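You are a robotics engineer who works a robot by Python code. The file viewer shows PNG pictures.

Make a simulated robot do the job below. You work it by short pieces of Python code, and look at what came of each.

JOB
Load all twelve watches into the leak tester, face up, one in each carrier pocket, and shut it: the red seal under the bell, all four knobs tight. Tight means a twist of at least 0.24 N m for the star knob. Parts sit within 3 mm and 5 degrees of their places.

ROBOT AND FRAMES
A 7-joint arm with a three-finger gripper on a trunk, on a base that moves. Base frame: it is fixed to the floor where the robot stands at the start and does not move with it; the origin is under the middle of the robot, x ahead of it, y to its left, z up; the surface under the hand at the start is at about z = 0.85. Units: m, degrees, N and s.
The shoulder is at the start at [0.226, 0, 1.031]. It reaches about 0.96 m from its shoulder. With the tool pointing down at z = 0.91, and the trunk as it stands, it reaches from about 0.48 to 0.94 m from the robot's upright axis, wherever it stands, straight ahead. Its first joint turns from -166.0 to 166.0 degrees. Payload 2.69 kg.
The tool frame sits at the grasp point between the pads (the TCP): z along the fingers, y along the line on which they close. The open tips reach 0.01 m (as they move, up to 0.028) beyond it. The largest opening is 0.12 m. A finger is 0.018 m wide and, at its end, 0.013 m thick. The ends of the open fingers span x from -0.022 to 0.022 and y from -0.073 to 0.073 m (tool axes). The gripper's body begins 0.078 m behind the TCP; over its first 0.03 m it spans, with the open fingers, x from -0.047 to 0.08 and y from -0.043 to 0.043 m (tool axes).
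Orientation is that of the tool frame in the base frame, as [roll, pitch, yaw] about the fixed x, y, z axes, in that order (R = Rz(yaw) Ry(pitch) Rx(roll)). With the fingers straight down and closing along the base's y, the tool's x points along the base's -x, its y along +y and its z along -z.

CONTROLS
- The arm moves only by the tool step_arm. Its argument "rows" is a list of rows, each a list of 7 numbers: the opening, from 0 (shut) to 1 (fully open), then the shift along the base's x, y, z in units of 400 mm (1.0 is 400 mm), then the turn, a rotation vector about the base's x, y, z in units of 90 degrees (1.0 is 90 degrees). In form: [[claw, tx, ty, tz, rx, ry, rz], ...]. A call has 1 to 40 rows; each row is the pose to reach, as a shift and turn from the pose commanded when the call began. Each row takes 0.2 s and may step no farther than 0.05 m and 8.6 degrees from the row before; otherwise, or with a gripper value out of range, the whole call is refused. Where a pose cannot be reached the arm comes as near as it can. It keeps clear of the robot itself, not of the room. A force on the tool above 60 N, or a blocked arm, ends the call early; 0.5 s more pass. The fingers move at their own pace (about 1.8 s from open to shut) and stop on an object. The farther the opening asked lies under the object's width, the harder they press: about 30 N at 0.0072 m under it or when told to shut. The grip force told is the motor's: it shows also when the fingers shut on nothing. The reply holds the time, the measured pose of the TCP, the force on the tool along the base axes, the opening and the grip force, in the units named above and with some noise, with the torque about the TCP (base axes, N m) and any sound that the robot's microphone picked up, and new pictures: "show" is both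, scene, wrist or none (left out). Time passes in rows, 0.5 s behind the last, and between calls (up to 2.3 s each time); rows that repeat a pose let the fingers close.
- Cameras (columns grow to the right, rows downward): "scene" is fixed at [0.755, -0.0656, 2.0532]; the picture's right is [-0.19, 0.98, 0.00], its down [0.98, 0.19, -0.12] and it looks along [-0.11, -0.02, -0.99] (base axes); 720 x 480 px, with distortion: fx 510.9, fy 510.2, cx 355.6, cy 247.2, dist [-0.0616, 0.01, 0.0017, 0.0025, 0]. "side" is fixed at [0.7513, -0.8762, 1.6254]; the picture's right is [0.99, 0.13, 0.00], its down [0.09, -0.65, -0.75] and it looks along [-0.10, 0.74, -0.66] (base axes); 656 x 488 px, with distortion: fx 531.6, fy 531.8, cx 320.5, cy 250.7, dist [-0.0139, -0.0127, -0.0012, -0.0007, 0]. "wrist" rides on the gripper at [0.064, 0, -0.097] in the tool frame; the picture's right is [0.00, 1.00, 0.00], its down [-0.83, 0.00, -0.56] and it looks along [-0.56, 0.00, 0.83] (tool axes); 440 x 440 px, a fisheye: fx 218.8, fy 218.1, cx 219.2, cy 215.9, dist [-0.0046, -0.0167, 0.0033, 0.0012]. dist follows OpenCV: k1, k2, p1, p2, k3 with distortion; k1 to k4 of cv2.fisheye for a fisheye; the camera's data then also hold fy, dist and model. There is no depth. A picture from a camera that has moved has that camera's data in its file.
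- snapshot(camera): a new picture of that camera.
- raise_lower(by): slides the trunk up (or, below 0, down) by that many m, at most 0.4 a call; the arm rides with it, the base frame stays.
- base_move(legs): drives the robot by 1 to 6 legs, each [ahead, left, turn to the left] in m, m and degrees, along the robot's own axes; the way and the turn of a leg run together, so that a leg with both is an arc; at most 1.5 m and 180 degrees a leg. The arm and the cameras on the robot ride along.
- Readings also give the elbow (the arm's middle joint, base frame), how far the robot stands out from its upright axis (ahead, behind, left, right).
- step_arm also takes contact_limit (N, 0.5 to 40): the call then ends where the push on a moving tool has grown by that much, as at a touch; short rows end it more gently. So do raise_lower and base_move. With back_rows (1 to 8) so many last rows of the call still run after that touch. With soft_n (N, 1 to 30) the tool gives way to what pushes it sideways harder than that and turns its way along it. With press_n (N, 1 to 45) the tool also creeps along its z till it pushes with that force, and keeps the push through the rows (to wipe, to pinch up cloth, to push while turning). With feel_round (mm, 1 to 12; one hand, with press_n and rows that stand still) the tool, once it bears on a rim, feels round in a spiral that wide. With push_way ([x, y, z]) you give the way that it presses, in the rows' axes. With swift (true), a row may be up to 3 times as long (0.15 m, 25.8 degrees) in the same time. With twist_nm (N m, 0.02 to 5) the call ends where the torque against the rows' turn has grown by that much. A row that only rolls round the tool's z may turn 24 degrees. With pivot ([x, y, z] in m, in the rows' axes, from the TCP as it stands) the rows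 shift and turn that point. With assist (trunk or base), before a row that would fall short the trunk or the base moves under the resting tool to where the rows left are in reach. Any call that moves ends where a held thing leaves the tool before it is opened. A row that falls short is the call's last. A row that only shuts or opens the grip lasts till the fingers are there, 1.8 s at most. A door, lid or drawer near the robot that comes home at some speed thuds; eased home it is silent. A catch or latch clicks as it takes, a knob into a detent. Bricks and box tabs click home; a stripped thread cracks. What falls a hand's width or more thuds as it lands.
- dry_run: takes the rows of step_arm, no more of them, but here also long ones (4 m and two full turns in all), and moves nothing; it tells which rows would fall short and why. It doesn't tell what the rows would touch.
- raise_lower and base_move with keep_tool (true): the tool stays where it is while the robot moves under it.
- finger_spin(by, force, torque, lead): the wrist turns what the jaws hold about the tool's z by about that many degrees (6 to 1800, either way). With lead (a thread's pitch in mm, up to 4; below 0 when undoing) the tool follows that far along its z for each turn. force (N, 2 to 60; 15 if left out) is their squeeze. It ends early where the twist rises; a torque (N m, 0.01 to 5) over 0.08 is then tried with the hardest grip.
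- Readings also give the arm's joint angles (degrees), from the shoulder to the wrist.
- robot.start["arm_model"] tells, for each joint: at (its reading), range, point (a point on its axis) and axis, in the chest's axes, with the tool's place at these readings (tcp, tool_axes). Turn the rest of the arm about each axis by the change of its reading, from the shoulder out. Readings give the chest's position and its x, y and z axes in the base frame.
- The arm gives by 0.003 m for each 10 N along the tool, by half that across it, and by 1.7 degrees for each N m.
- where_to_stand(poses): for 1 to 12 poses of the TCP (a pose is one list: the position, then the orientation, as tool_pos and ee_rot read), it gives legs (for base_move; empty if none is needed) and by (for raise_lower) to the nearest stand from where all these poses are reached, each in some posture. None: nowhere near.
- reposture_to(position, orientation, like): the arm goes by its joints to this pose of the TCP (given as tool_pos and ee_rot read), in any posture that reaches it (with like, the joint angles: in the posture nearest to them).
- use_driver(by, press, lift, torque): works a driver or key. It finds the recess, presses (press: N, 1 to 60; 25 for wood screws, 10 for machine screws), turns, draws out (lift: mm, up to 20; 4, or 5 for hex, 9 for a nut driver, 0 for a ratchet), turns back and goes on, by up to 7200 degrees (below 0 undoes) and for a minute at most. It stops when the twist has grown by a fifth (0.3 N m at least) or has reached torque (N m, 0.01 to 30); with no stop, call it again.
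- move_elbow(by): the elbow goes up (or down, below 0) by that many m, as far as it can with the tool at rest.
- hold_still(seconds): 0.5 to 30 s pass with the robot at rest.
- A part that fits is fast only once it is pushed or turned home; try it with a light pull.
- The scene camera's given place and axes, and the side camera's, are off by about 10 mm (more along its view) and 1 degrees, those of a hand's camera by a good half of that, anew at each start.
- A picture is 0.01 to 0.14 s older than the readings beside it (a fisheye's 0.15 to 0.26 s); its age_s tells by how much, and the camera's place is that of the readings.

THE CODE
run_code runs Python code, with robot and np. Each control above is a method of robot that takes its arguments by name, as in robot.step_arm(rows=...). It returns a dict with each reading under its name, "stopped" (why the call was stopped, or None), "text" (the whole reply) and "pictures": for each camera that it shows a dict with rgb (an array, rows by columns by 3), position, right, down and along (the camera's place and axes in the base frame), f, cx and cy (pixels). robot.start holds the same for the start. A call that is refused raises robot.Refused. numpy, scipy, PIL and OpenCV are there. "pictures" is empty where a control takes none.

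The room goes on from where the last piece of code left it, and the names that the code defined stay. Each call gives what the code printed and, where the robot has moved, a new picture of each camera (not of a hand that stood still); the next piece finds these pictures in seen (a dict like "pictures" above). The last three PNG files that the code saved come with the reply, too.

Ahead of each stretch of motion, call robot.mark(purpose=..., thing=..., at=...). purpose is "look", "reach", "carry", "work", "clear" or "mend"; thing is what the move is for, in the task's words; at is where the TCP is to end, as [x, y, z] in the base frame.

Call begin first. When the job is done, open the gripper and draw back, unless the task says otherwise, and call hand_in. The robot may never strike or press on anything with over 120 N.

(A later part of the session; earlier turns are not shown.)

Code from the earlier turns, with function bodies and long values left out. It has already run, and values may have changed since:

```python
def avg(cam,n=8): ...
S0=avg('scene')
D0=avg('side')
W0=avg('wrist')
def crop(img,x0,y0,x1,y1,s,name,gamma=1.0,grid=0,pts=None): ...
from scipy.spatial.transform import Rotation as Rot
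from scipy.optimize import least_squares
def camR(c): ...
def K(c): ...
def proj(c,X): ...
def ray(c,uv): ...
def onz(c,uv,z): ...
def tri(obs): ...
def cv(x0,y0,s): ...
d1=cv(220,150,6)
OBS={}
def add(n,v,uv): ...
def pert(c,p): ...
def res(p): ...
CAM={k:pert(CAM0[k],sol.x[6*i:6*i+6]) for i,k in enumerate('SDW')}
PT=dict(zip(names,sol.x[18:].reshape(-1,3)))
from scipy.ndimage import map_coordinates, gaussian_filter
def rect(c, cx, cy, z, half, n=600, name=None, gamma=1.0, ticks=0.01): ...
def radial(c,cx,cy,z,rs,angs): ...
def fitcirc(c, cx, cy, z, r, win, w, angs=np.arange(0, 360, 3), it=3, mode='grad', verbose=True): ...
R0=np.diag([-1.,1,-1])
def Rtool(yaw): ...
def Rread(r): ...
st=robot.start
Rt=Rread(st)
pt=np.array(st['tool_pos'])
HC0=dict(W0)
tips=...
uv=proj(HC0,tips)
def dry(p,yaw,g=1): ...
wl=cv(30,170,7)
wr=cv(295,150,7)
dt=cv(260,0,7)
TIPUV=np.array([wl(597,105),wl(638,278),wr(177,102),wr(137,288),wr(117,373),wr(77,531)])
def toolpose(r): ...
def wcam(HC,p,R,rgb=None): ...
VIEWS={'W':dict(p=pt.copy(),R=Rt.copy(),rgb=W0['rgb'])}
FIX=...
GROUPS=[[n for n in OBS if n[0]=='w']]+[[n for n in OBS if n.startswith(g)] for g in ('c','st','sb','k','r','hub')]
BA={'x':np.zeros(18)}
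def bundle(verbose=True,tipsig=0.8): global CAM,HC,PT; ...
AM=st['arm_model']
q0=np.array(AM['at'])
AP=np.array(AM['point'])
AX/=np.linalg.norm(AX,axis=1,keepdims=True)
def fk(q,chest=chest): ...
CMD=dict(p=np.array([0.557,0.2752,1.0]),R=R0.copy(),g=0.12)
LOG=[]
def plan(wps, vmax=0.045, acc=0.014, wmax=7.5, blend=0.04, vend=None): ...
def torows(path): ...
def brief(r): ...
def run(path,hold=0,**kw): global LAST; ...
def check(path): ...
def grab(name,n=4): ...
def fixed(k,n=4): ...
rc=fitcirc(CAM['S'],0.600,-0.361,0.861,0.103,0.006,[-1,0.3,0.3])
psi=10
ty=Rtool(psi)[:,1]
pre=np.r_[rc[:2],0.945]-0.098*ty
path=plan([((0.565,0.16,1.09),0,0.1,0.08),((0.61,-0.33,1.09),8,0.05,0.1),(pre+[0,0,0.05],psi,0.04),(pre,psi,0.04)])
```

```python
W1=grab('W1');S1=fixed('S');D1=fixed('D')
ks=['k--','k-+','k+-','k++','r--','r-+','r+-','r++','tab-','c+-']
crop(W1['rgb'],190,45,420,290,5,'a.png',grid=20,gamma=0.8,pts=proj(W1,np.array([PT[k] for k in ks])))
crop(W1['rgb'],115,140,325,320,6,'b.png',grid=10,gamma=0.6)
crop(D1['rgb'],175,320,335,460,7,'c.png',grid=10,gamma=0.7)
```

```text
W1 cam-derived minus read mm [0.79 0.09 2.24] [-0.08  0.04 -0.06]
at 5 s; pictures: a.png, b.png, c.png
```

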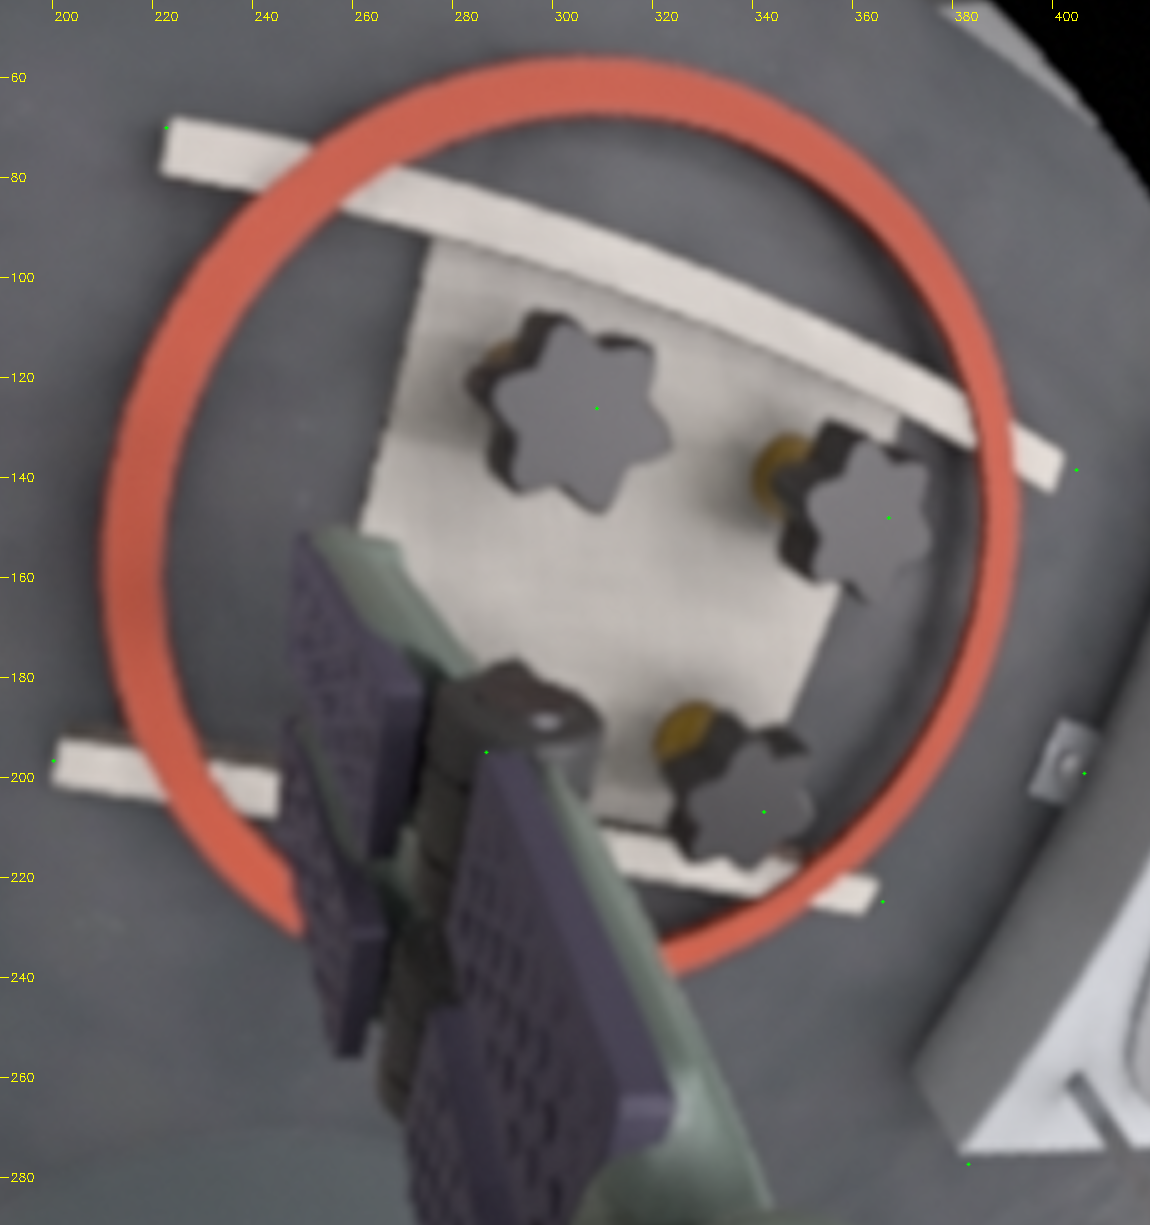

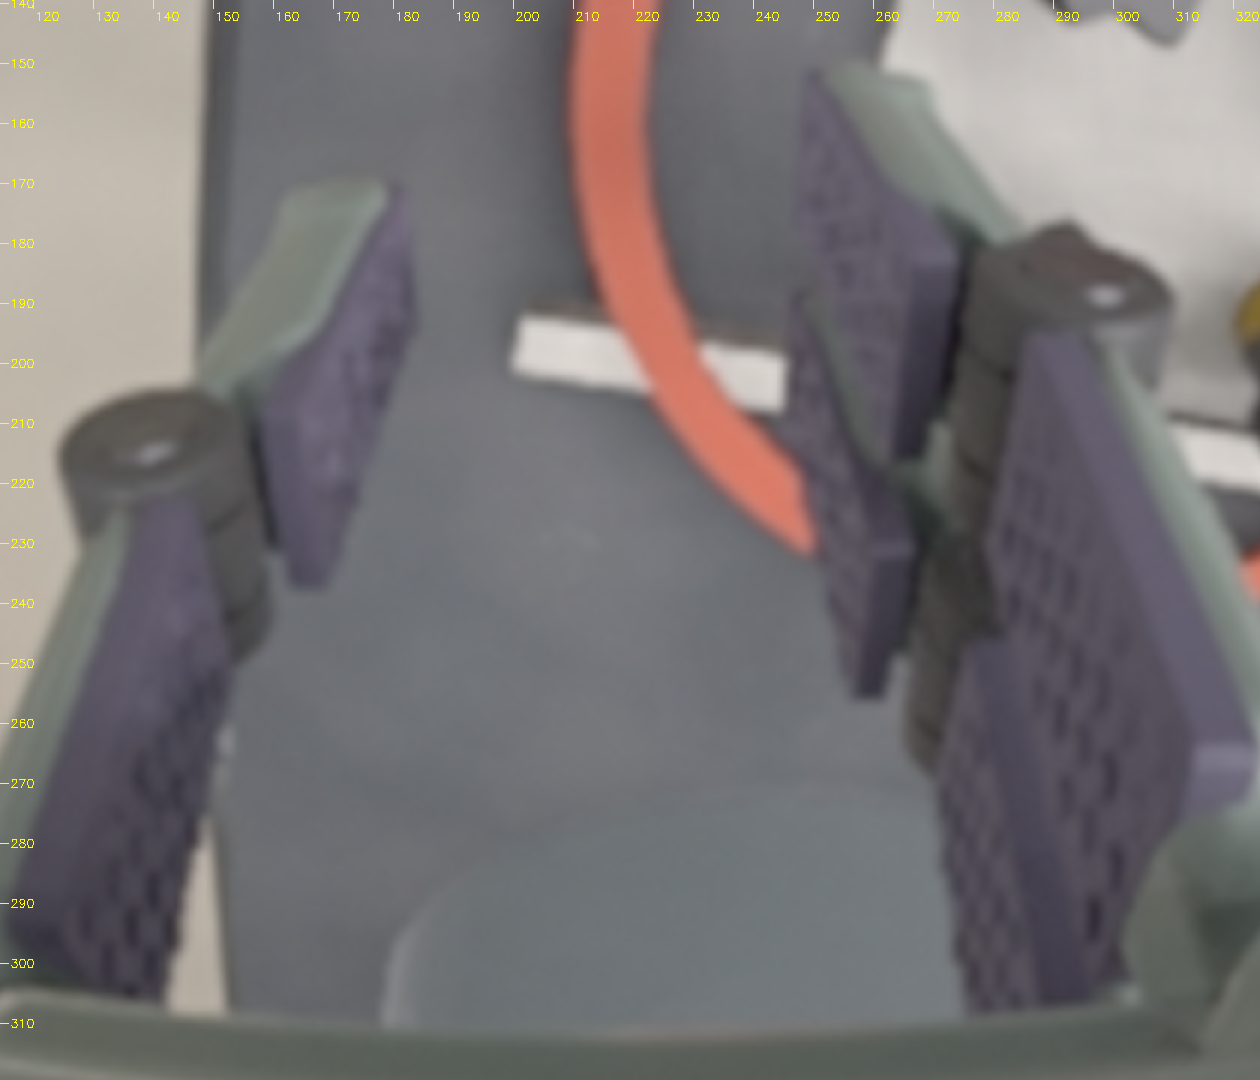

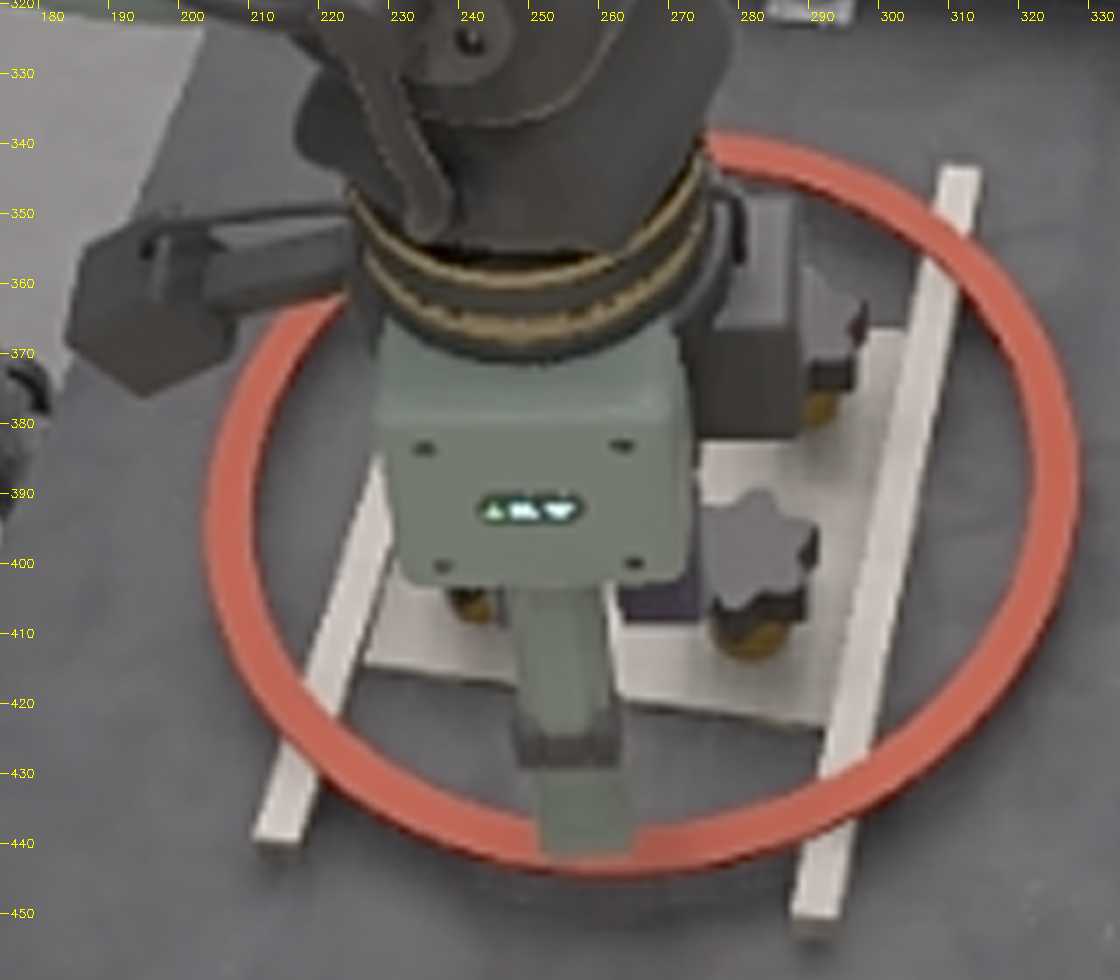

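```python
def grab(name,n=4):
    w=avg('wrist',n);p,R=toolpose(LAST)
    Rc=camR(w)@camR(HC0).T;pc=w['position']-Rc@HC0['position']
    VIEWS[name]=dict(p=pc,R=Rc,rgb=w['rgb'],pr=p,Rr=R,gap=LAST['finger_gap'])
    CAM[name]=wcam(HC,pc,Rc,w['rgb'])
    print(name,'pose',pc,'minus read mm',np.round((pc-p)*1000,2),'minus cmd mm',np.round((pc-CMD['p'])*1000,2),'rot-cmd',np.round(Rot.from_matrix(Rc@CMD['R'].T).as_rotvec(degrees=True),2))
    return CAM[name]
W1=grab('W1')
f=cv(190,45,5)
for n,u in [('r--',(167,146)),('r-+',(1059,471)),('r+-',(56,762)),('r++',(871,897)),('k--',(586,419)),('k-+',(870,523)),('k++',(754,804)),('tab-',(1068,762)),('c+-',(960,1153)),('sb+-',(1075,1080))]: add(n,'W1',f(*u))
bundle(verbose=['r','k','c','s','post','tab','w00','w32','hub'])
f=cv(115,140,6)
for x,u in [(0.009,(403,180)),(-0.009,(418,330)),(0.022,(808,68))]:
    v=ray(HC,f(*u));t=(x-HC['position'][0])/v[0];print('wrist tip',HC['position']+t*v)
f=cv(175,320,7);V=VIEWS['W1']
for y,u in [(-0.0333,(540,855)),(-0.0333,(632,853)),(0.0203,(620,623)),(0.0203,(702,623))]:
    o=V['R'].T@(CAM['D']['position']-V['p']);v=V['R'].T@ray(CAM['D'],f(*u));print('side tip',o+v*(y-o[1])/v[1])
for nm,y,u in [('box',-0.025,(798,438)),('box',-0.025,(798,325)),('body',-0.043,(405,585)),('body',-0.043,(690,580)),('body',-0.043,(380,405)),('cam',-0.015,(143,397)),('cam',-0.015,(63,335)),('cam',-0.015,(232,345))]:
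    o=V['R'].T@(CAM['D']['position']-V['p']);v=V['R'].T@ray(CAM['D'],f(*u));print(nm,o+v*(y-o[1])/v[1])
crop(S1['rgb'],305,180,435,305,8,'a.png',grid=10)
crop(S1['rgb'],435,190,565,350,7,'b.png',grid=10)
crop(S1['rgb'],125,150,245,250,8,'c.png',grid=10,gamma=0.7)
```

```text
W1 pose [ 0.6168 -0.4573  0.9459] minus read mm [0.79 0.09 2.24] minus cmd mm [-0.71  0.27  0.94] rot-cmd [-0.08  0.04 -0.16]
[[ 0.0002 -0.0026  0.0029 -0.0058 -0.0065 -0.0152]
 [ 0.005   0.0151 -0.0155  0.007  -0.0116  0.0083]
 [-0.0048  0.0017 -0.0066 -0.0111  0.0023 -0.0009]
 [-0.0002  0.      0.     -0.0002  0.0002  0.0006]
 [-0.     -0.      0.0001  0.0003  0.0001 -0.0004]]
tipres [ 0.3 -0.3  0.5  0.3 -0.2 -0.2 -0.2  0.7 -0.  -0.2 -0.4  0.4] fix [array([-0.6, -0.5]), array([-0.3,  0.2]), array([-0.4, -0.6]), array([-0.1, -0. ])]
c-- [ 0.4995 -0.1842  0.8859] [0.8 0.9 1.1] S(0.1,-0.1) D(0.1,0.2)
c+- [ 0.7282 -0.1831  0.8859] [0.9 1.  1.1] S(0.1,0.3) D(-0.4,0.1) W1(0.0,0.2)
c++ [0.7267 0.0453 0.8857] [0.8 1.2 1.2] S(-0.2,0.2) D(-0.1,-0.4)
st-- [ 0.5304 -0.1508  1.0242] [0.9 1.2 1.2] S(-0.1,0.3) D(-0.2,-0.1)
st+- [ 0.6943 -0.1515  1.0241] [0.8 1.2 1.2] S(-0.1,-0.2) D(0.1,-0.2)
st++ [0.6942 0.0131 1.0243] [0.8 1.4 1.3] S(0.2,-0.0) D(0.0,0.4)
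sb-- [ 0.5308 -0.1519  0.8862] [1.  0.9 1.1] S(-0.1,-0.4) D(0.3,-0.1)
sb+- [ 0.695  -0.1517  0.8864] [0.7 0.9 1.1] S(0.1,0.2) D(-0.1,0.0) W1(-0.6,-0.3)
sb++ [0.6951 0.0128 0.8862] [0.8 1.  1.1] S(-0.1,-0.2) D(0.2,-0.1)
post [ 0.6123 -0.07    0.9859] [0.8 1.2 1.3] S(-0.0,0.1) D(-0.1,-0.0)
tab- [ 0.6126 -0.1971  0.8514] [0.8 1.  1.5] S(0.2,-0.2) D(-0.0,0.4) W1(0.2,0.8)
w00 [0.5157 0.1716 0.8666] [0.8 0.9 0.8] D(-0.1,-0.0) W(0.0,0.1)
w32 [0.7315 0.3092 0.8666] [0.9 0.9 0.9] S(-0.1,0.0) D(0.0,0.1) W(0.2,-0.1)
hubW [ 0.9185 -0.1301  0.8735] [0.9 1.1 1.5] S(-0.2,-0.2) D(0.1,-0.4)
hubB [0.926  0.0677 0.8736] [0.8 1.1 1.4] S(0.1,-0.0) D(0.0,0.1)
hubY [0.8975 0.2604 0.8736] [0.9 1.2 1.5] S(0.1,-0.0) D(0.0,0.3)
k-- [ 0.5718 -0.3913  0.8797] [0.7 0.7 1.1] S(0.2,-0.0) D(0.2,0.1) W1(-0.1,-0.2)
k-+ [ 0.5717 -0.328   0.8796] [0.7 0.8 1.1] S(-0.0,-0.0) D(0.3,0.1) W1(0.2,-0.3)
k+- [ 0.6343 -0.3908  0.8796] [0.8 0.8 1.1] S(-0.1,-0.1) D(0.1,-0.1)
k++ [ 0.6343 -0.3278  0.8796] [0.7 0.8 1.1] S(0.1,-0.2) D(-0.1,-0.1) W1(-0.2,0.5)
r-- [ 0.5437 -0.464   0.8553] [0.7 0.6 1. ] S(0.1,0.2) D(-0.1,0.0) W1(-0.1,-0.1)
r-+ [ 0.5423 -0.255   0.8553] [0.7 0.8 1. ] S(-0.1,0.1) D(-0.0,-0.0) W1(0.1,-0.0)
r+- [ 0.6634 -0.4641  0.8553] [0.8 0.7 1. ] S(-0.1,0.1) D(-0.1,0.1) W1(0.2,0.0)
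r++ [ 0.663  -0.255   0.8553] [0.7 0.8 1. ] S(-0.1,-0.0) D(0.1,-0.1) W1(0.1,-0.1)
wrist tip [ 0.009  -0.0214  0.0292]
wrist tip [-0.009  -0.021   0.0287]
wrist tip [0.022  0.0207 0.0276]
side tip [ 0.0086 -0.0333  0.0291]
side tip [-0.0099 -0.0333  0.0289]
side tip [-0.0046  0.0203  0.0301]
side tip [-0.0219  0.0203  0.0306]
box [-0.0464 -0.025  -0.0995]
box [-0.0473 -0.025  -0.1327]
body [ 0.024  -0.043  -0.0823]
body [-0.0269 -0.043  -0.0825]
body [ 0.023  -0.043  -0.1363]
cam [ 0.0721 -0.015  -0.1008]
cam [ 0.0836 -0.015  -0.1194]
cam [ 0.0542 -0.015  -0.1158]
at 5 s; pictures: a.png, b.png, c.png
```

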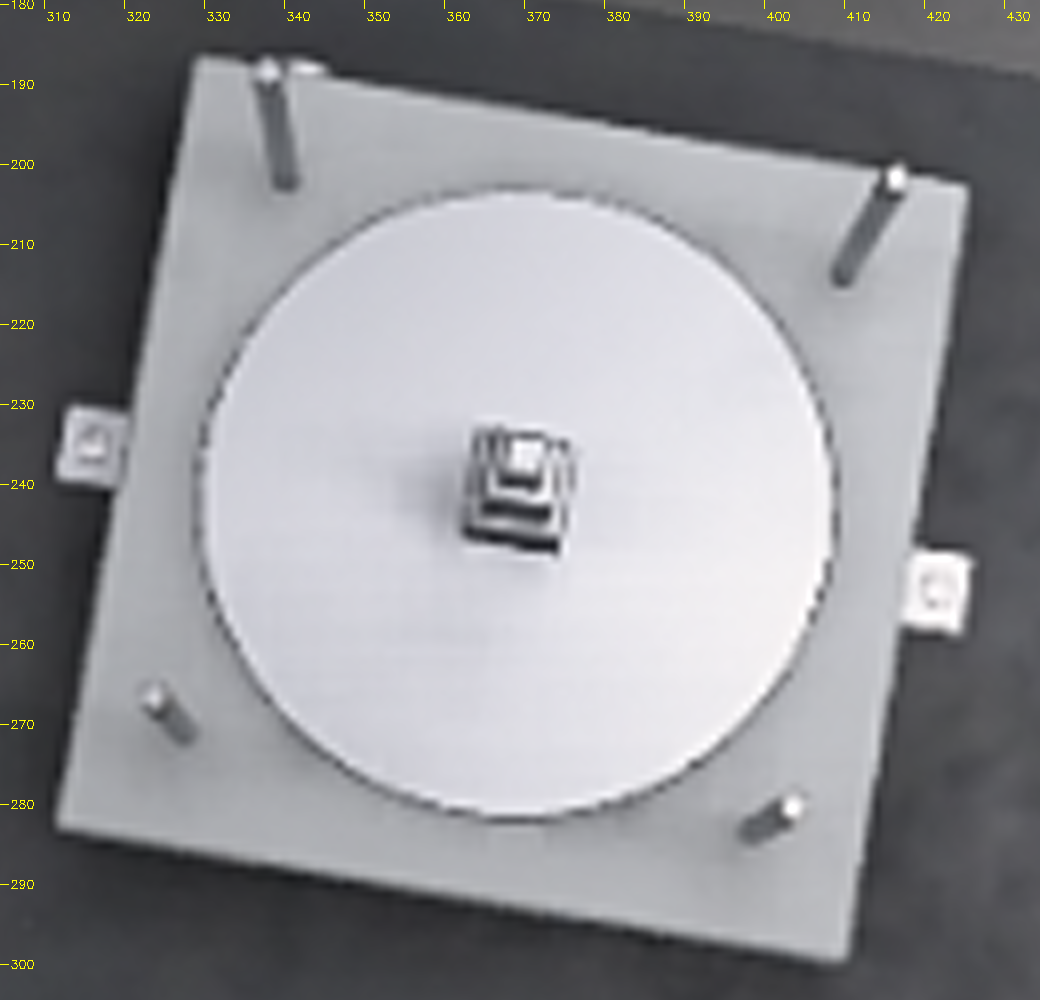

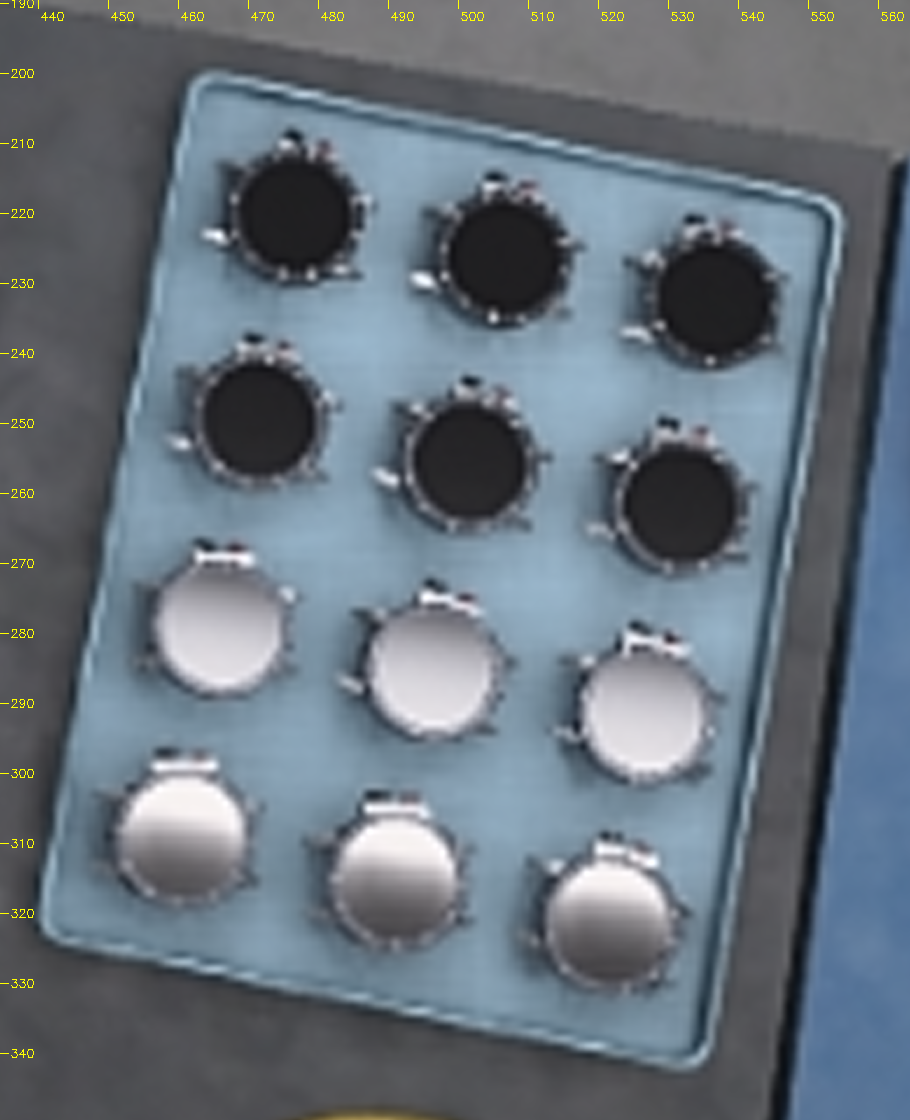

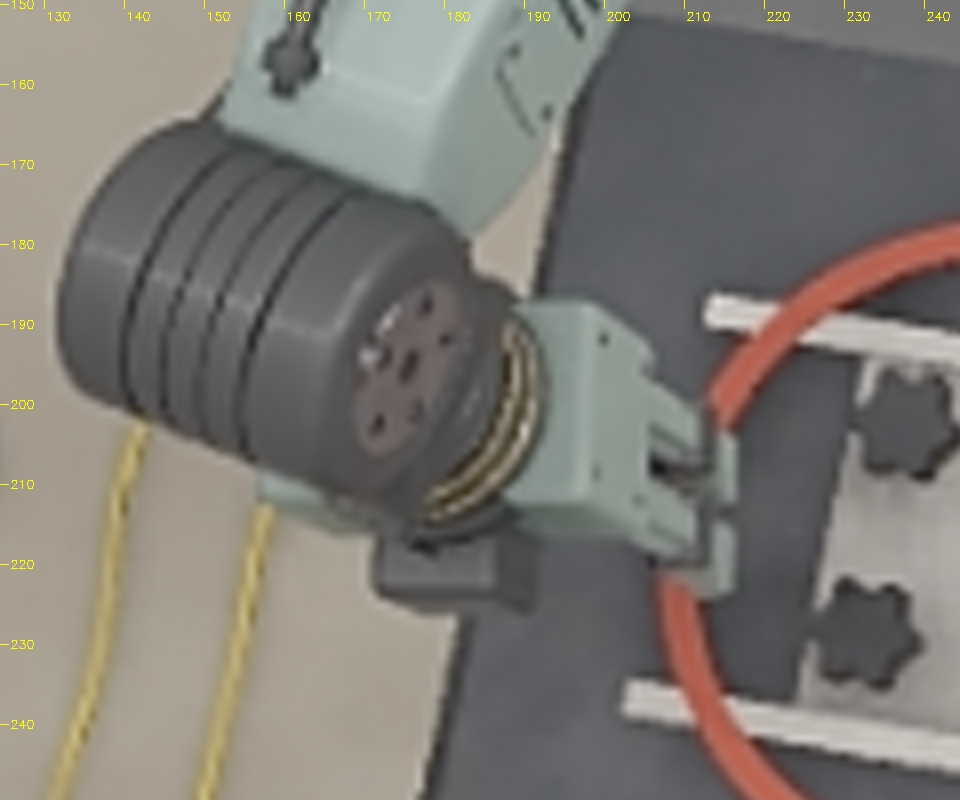

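```python
f=cv(305,180,8)
add('st-+','S',f(895,178));add('st-+','D',d1(287,160));add('sb-+','S',f(841,276));add('sb-+','D',d1(307,486));add('c-+','S',f(969,186));add('c-+','D',d1(240,425))
GROUPS[1].append('c-+');GROUPS[2].append('st-+');GROUPS[3].append('sb-+')
f=cv(435,190,7)
for n,u in [('w00',(296,212)),('w01',(504,257)),('w02',(713,298))]: add(n,'S',f(*u))
bundle(verbose=['s','c','post'])
def samp(c,uv,w):
    g=np.asarray(c['rgb'],np.float32)@np.array(w,np.float32)
    return map_coordinates(g,[uv[...,1],uv[...,0]],order=3,mode='nearest')
def edgefit(p0,curves,win=2.0,it=4,prior=None,verbose=True):
    # curves: list of (cam, fn(p)->(X, Xoff), colour weights, mode); Xoff = X moved a little toward the side where w.rgb rises
    p=np.array(p0,float)
    for k in range(it):
        T=[]
        for c,fn,w,mode in curves:
            X,Xo,Xt=fn(p);u=proj(c,X);t=proj(c,Xt)-u;t/=np.linalg.norm(t,axis=1,keepdims=True)
            n=np.c_[-t[:,1],t[:,0]];n*=np.sign(((proj(c,Xo)-u)*n).sum(1))[:,None]
            s=np.linspace(-win,win,61);g=samp(c,u[:,None]+s[None,:,None]*n[:,None],w)
            if mode=='grad': g=np.gradient(g,s,axis=1)
            else: g=g-np.median(g,axis=1,keepdims=True)
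            i=g.argmax(1);m=g.max(1);ok=(i>0)&(i<60)&(m>0.3*np.percentile(m,75))
            T.append((u+s[i][:,None]*n,n,ok))
        def res(q):
            r=[(((proj(c,fn(q)[0])-t)*n).sum(1))[ok] for (c,fn,w,mode),(t,n,ok) in zip(curves,T)]
            if prior is not None: r.append(prior(q))
            return np.concatenate(r)
        s_=least_squares(res,p,loss='cauchy',f_scale=0.3,x_scale=0.001);p=s_.x
    if verbose: print(p,'n',[int(t[2].sum()) for t in T],'mad px',[round(float(np.median(np.abs((((proj(c,fn(p)[0])-t)*n).sum(1))[ok]))),2) if ok.any() else None for (c,fn,w,mode),(t,n,ok) in zip(curves,T)])
    return p
def circ(get,sign,angs=np.arange(0,360,4)):
    a=np.radians(np.asarray(angs,float));e=np.c_[np.cos(a),np.sin(a),0*a];t=np.c_[-np.sin(a),np.cos(a),0*a]
    def fn(p):
        x,y,z,r=get(p);X=np.array([x,y,z])+r*e;return X,X+sign*1e-4*e,X+1e-4*t
    return fn
def withimg(k,c): d=dict(CAM[k]);d['rgb']=c['rgb'];return d
S1=withimg('S',S1);D1=withimg('D',D1)
wr_=[1,-0.5,-0.5]
cur=[]
for c in (CAM['S'],CAM['D'],CAM['W1']):
    cur+=[(c,circ(lambda p:(p[0],p[1],p[2],p[3]),-1),wr_,'grad'),(c,circ(lambda p:(p[0],p[1],p[2],p[4]),1),wr_,'grad')]
ring=edgefit([0.603,-0.36,0.859,0.103,0.0925],cur,win=3)
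for k,c in enumerate('SDW'): edgefit(ring,cur[2*k:2*k+2],prior=lambda q:[(q[2]-ring[2])*1e5])
print('boss');boss=edgefit([0.6125,-0.0695,0.889,0.092],[(S1,circ(lambda p:p,1),[-1,-1,-1],'peak')],prior=lambda q:[(q[2]-0.889)*1e5])
# profiles across the near side of boss and ring in the side view (as heights on the vertical wall)
for nm,c,cen,r in [('boss',CAM['D'],boss[:2],0.0915),('ring',CAM['D'],ring[:2],ring[3])]:
    a=np.radians(np.arange(-100,-60,2));z0=0.889 if nm=='boss' else 0.859;zs=np.arange(-0.012,0.0081,0.001)+z0
    X=np.array([[[cen[0]+r*np.cos(t),cen[1]+r*np.sin(t),z] for z in zs] for t in a])
    print(nm,np.round(zs,3));print(np.round(samp(c,proj(c,X),[1,0,0]).mean(0)));print(np.round(samp(c,proj(c,X),[0,1,0]).mean(0)))
c=CAM['W1'];a=np.radians(np.arange(40,110,2));zs=np.arange(-0.012,0.0081,0.001)+0.859
X=np.array([[[ring[0]+ring[4]*np.cos(t),ring[1]+ring[4]*np.sin(t),z] for z in zs] for t in a])
print('ring W');print(np.round(samp(c,proj(c,X),[1,0,0]).mean(0)));print(np.round(samp(c,proj(c,X),[0,1,0]).mean(0)))
```

```text
[[-0.0005 -0.0011  0.0027 -0.0072 -0.0072 -0.0155]
 [ 0.0047  0.0153 -0.0152  0.0067 -0.0119  0.0082]
 [-0.0048  0.0018 -0.0067 -0.0108  0.0023 -0.0004]
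 [-0.0003  0.      0.0001 -0.0001  0.0002  0.0004]
 [-0.      0.      0.0001  0.0003  0.0001 -0.0003]]
tipres [ 0.4 -0.3  0.6  0.3 -0.2 -0.2 -0.3  0.6 -0.1 -0.2 -0.4  0.4] fix [array([-0.7, -0.5]), array([-0.4,  0.1]), array([-0.4, -0.7]), array([-0.1, -0.1])]
c-- [ 0.4995 -0.1841  0.8857] [0.8 0.9 1. ] S(0.1,-0.1) D(0.1,0.2)
c+- [ 0.7283 -0.1831  0.8857] [0.9 0.9 1. ] S(0.1,0.3) D(-0.4,0.2) W1(0.0,0.2)
c++ [0.7268 0.0453 0.8856] [0.8 1.1 1. ] S(-0.2,0.1) D(-0.1,-0.4)
st-- [ 0.5304 -0.1507  1.0243] [0.9 1.1 1.1] S(-0.1,0.3) D(-0.2,-0.2)
st+- [ 0.6943 -0.1514  1.0242] [0.8 1.2 1.1] S(-0.1,-0.2) D(0.2,-0.2)
st++ [0.6943 0.0132 1.0244] [0.8 1.3 1.1] S(0.1,-0.0) D(0.0,0.3)
sb-- [ 0.5308 -0.1519  0.8862] [1.  0.9 1. ] S(-0.2,-0.4) D(0.3,-0.2)
sb+- [ 0.695  -0.1518  0.8863] [0.7 0.9 1. ] S(0.1,0.1) D(-0.1,0.0) W1(-0.5,-0.3)
sb++ [0.6952 0.0127 0.8862] [0.8 1.  1. ] S(-0.1,-0.2) D(0.2,-0.1)
post [ 0.6123 -0.0699  0.9857] [0.8 1.1 1.3] S(-0.0,0.1) D(-0.1,-0.0)
st-+ [0.5305 0.0125 1.0244] [0.8 1.2 1.1] S(0.1,0.1) D(-0.1,0.2)
sb-+ [0.5311 0.012  0.8863] [0.9 0.9 1. ] S(0.0,-0.2) D(0.2,0.1)
c-+ [0.4986 0.0443 0.8856] [0.8 0.9 1. ] S(-0.0,-0.1) D(0.1,-0.0)
[ 0.6032 -0.3601  0.8582  0.1032  0.0923] n [90, 90, 90, 90, 76, 75] mad px [0.0, 0.1, 0.1, 0.1, 0.2, 0.2]
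[ 0.6031 -0.36    0.8582  0.1031  0.0924] n [90, 90] mad px [0.06, 0.06]
[ 0.603  -0.3601  0.8582  0.1032  0.0923] n [90, 90] mad px [0.07, 0.07]
[ 0.6034 -0.3602  0.8582  0.1032  0.0922] n [76, 75] mad px [0.2, 0.2]
boss
[ 0.6128 -0.0697  0.889   0.092 ] n [87] mad px [0.13]
boss [0.877 0.878 0.879 0.88  0.881 0.882 0.883 0.884 0.885 0.886 0.887 0.888 0.889 0.89  0.891 0.892 0.893 0.894 0.895 0.896 0.897]
[149. 147. 144. 143. 143. 143. 141. 128. 106.  78.  59.  59.  77. 105. 132. 154. 169. 179. 182. 181. 178.]
[147. 145. 143. 141. 141. 142. 140. 128. 105.  78.  59.  58.  76. 104. 131. 152. 167. 176. 179. 178. 175.]
ring [0.847 0.848 0.849 0.85  0.851 0.852 0.853 0.854 0.855 0.856 0.857 0.858 0.859 0.86  0.861 0.862 0.863 0.864 0.865 0.866 0.867]
[ 42.  41.  40.  40.  42.  45.  47.  50.  53.  58.  70.  90. 115. 140. 160. 171. 175. 175. 175. 175. 176.]
[40. 39. 38. 37. 37. 37. 36. 32. 28. 25. 26. 35. 49. 65. 76. 80. 79. 76. 73. 72. 72.]
ring W
[ 63.  65.  66.  68.  69.  69.  71.  73.  75.  78.  86. 105. 133. 160. 179. 190. 193. 193. 191. 185. 174.]
[61. 62. 64. 65. 65. 65. 64. 62. 56. 48. 42. 45. 56. 69. 78. 81. 81. 81. 82. 85. 88.]
at 5 s; pictures: none, as the robot has not moved
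```

```python
gp=np.r_[ring[:2],0.8820]-0.0964*ty+[0.0005,0,-0.0005]
robot.mark(purpose='reach',thing='red seal',at=list(gp))
path=plan([(gp,psi,0.028)],vmax=0.025,acc=0.008)
path+=[path[-1],(gp,Rtool(psi),0.008)]
r=run(path,hold=1)
W2=grab('W2');D2=fixed('D')
crop(W2['rgb'],130,60,440,330,4,'a.png',grid=20,gamma=0.7)
crop(D2['rgb'],215,400,320,480,10,'b.png',grid=10,gamma=0.7)
```

```text
t=7.2 pos [0.6204, -0.455, 0.8802] rot [-180.0, -0.2, -170.1] F [-0.3, -0.7, -0.3] T [-0.01, -0.02, -0.01] gap 0.0115 gf 10.7 elbow [0.2771, -0.3547, 1.0722] q [87.6, 96.1, -84.8, 76.6, 94.7, -96.6, -20.4] chest [0.1272, 0.0, 1.0315]  
   | mean force: [0.12, -0.04, 0.06]
   | joints allow a turn about the tool's z of: [190.0, -150.0]
   err mm [-0.   0.  -1.3] rows 9
W2 pose [ 0.621  -0.4542  0.8819] minus read mm [0.59 0.83 1.66] minus cmd mm [0.57 0.86 0.36] rot-cmd [-0.09  0.11 -0.19]
at 7 s; pictures: scene, wrist, side, a.png, b.png
```

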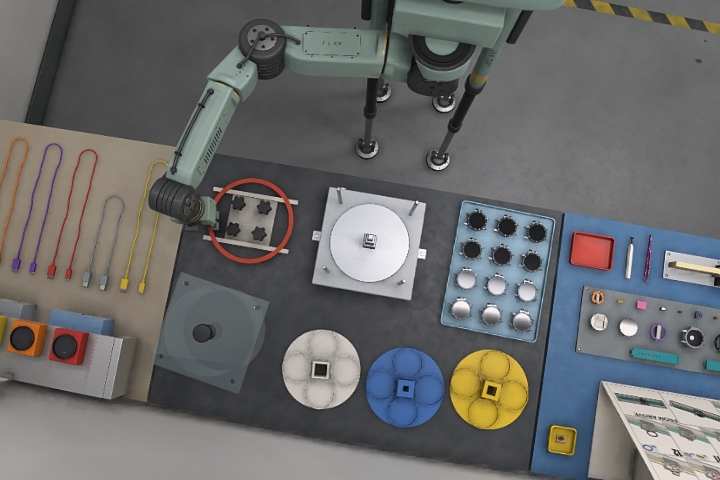

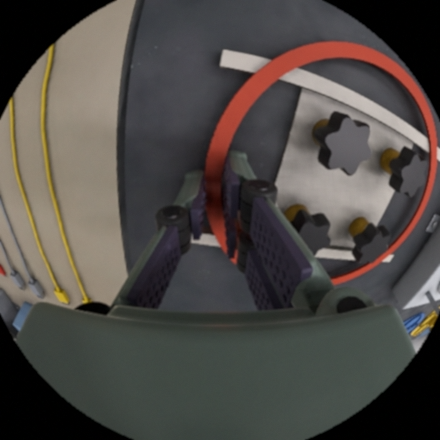

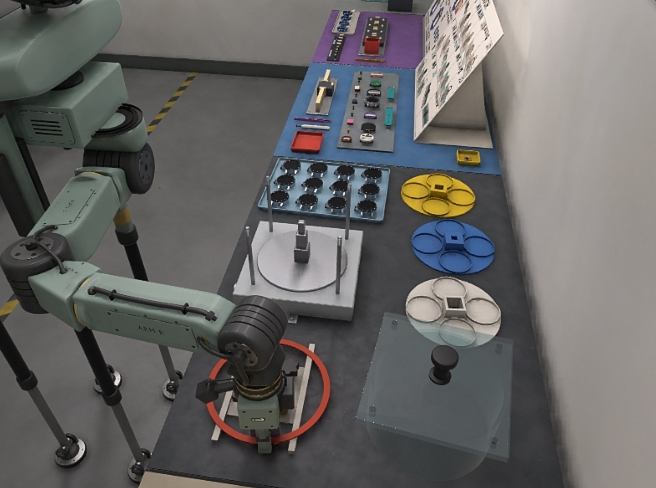

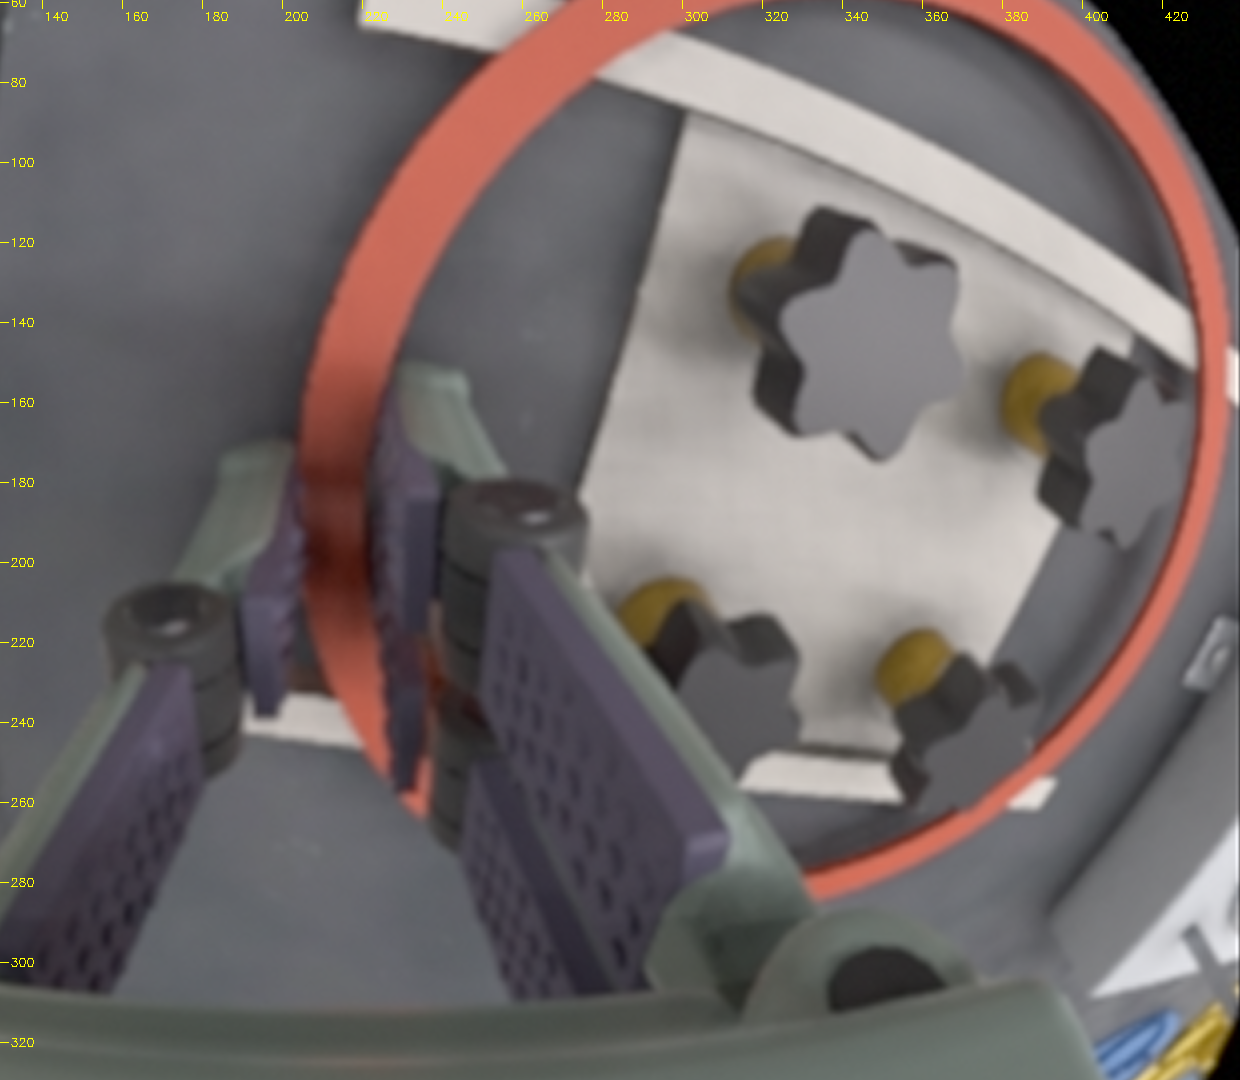

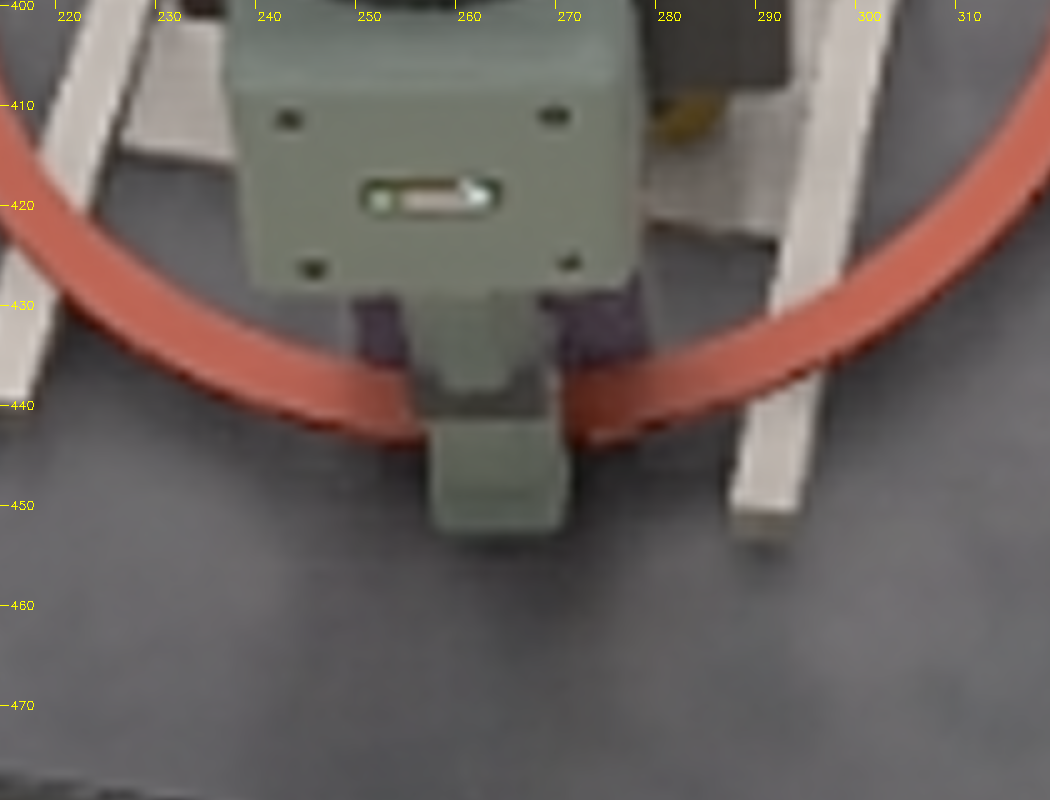

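```python
def ringfit(cams,p0,win=3,tilt=True):
    def mk(i,sign):
        a=np.radians(np.arange(0,360,4.));
        def fn(p):
            e=np.c_[np.cos(a),np.sin(a),p[3]*np.cos(a)+p[4]*np.sin(a)];t=np.c_[-np.sin(a),np.cos(a),0*a]
            X=p[:3]+ring[i]*e;return X,X+sign*1e-4*e,X+1e-4*t
        return fn
    cur=[]
    for c in cams: cur+=[(c,mk(3,-1),wr_,'grad'),(c,mk(4,1),wr_,'grad')]
    return edgefit(np.r_[p0[:3],0,0],cur,win=win,it=5,prior=lambda q:q[3:]*(1 if tilt else 1e5))
S2=fixed('S')
rg=ringfit([S2,D2,W2],ring,win=4);ringfit([W2],rg);ringfit([S2,D2],rg)
off=rg[:3]-VIEWS['W2']['p'];print('off',off)
TC=np.array([0.6126,-0.0696])
tgt=np.r_[TC-off[:2],0.889+0.028+0.010]
p=CMD['p']
path=plan([(p+[0,0,0.05],None,None),(np.r_[p[0],p[1]+0.04,1.075],None,None,0.06),(np.r_[tgt[:2],1.075],None,None,0.025),(tgt,None,None)],vmax=0.04,acc=0.008)
if check(path):
    robot.mark(purpose='carry',thing='red seal',at=list(tgt))
    run(path)
```

```text
[ 0.6047 -0.359   0.8606 -0.0057  0.0287] n [81, 81, 65, 64, 69, 69] mad px [0.14, 0.14, 0.25, 0.27, 0.38, 0.26]
[ 0.6053 -0.3597  0.8631  0.0018  0.0108] n [70, 70] mad px [0.19, 0.31]
[ 0.6047 -0.3589  0.8582  0.0023  0.0025] n [81, 81, 65, 64] mad px [0.1, 0.1, 0.1, 0.1]
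off [-0.0163  0.0952 -0.0213]
20 every row is in reach
t=11.7 pos [0.6286, -0.1645, 0.9247] rot [-180.0, -0.2, -170.1] F [-0.1, 0.2, 0.3] T [-0.04, 0.01, -0.01] gap 0.0115 gf 9.9 elbow [0.3149, -0.3398, 1.123] q [81.1, 104.2, -79.1, 113.2, 107.4, -94.3, 24.2] chest [0.1272, 0.0, 1.0314]  
   | joints allow a turn about the tool's z of: [80.0, -200.0]
   err mm [-0.3  0.3 -2.3] rows 20
at 12 s; pictures: scene, wrist, side
```

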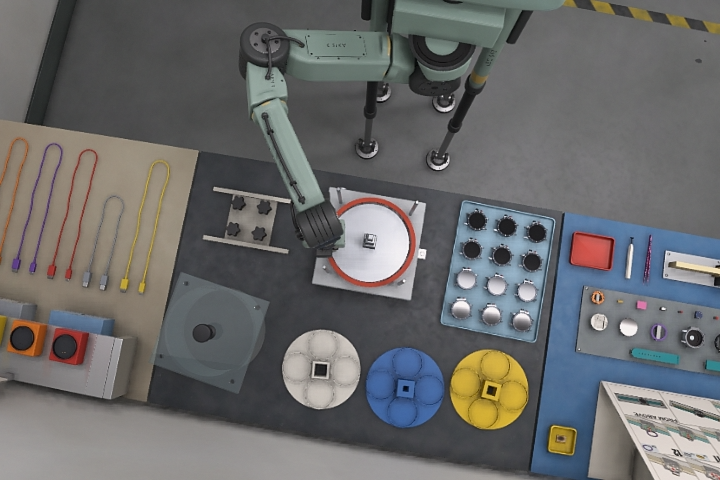

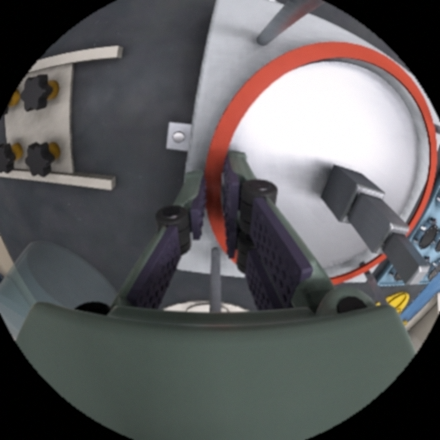

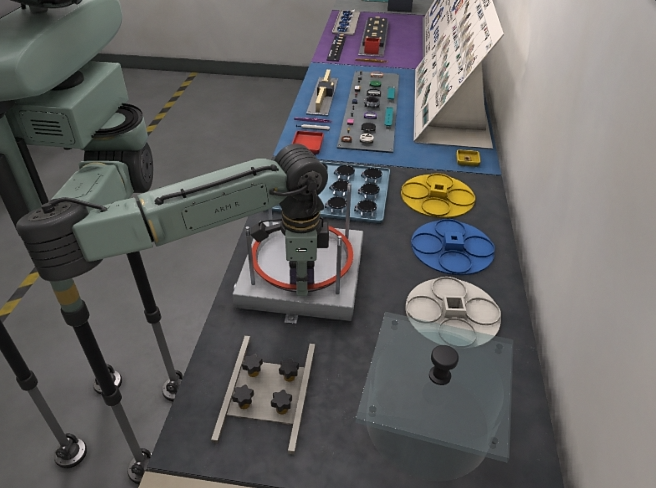

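```python
W3=grab('W3');S3=fixed('S');D3=fixed('D')
g0=np.r_[TC,0.903]
rg=ringfit([S3,D3],g0,win=3);ringfit([W3],rg+[0,0,0.004,0,0],win=5)
crop(W3['rgb'],200,0,440,300,4,'a.png',grid=20,pts=proj(W3,np.array([PT[k] for k in ['sb--','sb+-','post','tab-','c+-','w10','w20','w30']])))
crop(W3['rgb'],310,150,440,295,8,'b.png',grid=10,gamma=0.8)
crop(S3['rgb'],305,180,435,305,8,'c.png',grid=10)
```

```text
W3 pose [ 0.6295 -0.1641  0.9275] minus read mm [0.92 0.4  2.81] minus cmd mm [0.64 0.71 0.51] rot-cmd [-0.15  0.14 -0.14]
[ 0.6126 -0.0685  0.9046  0.0059  0.0014] n [75, 75, 62, 62] mad px [0.2, 0.1, 0.15, 0.09]
[ 0.6139 -0.0696  0.9079 -0.0006  0.0141] n [67, 67] mad px [0.24, 0.48]
at 12 s; pictures: a.png, b.png, c.png
```

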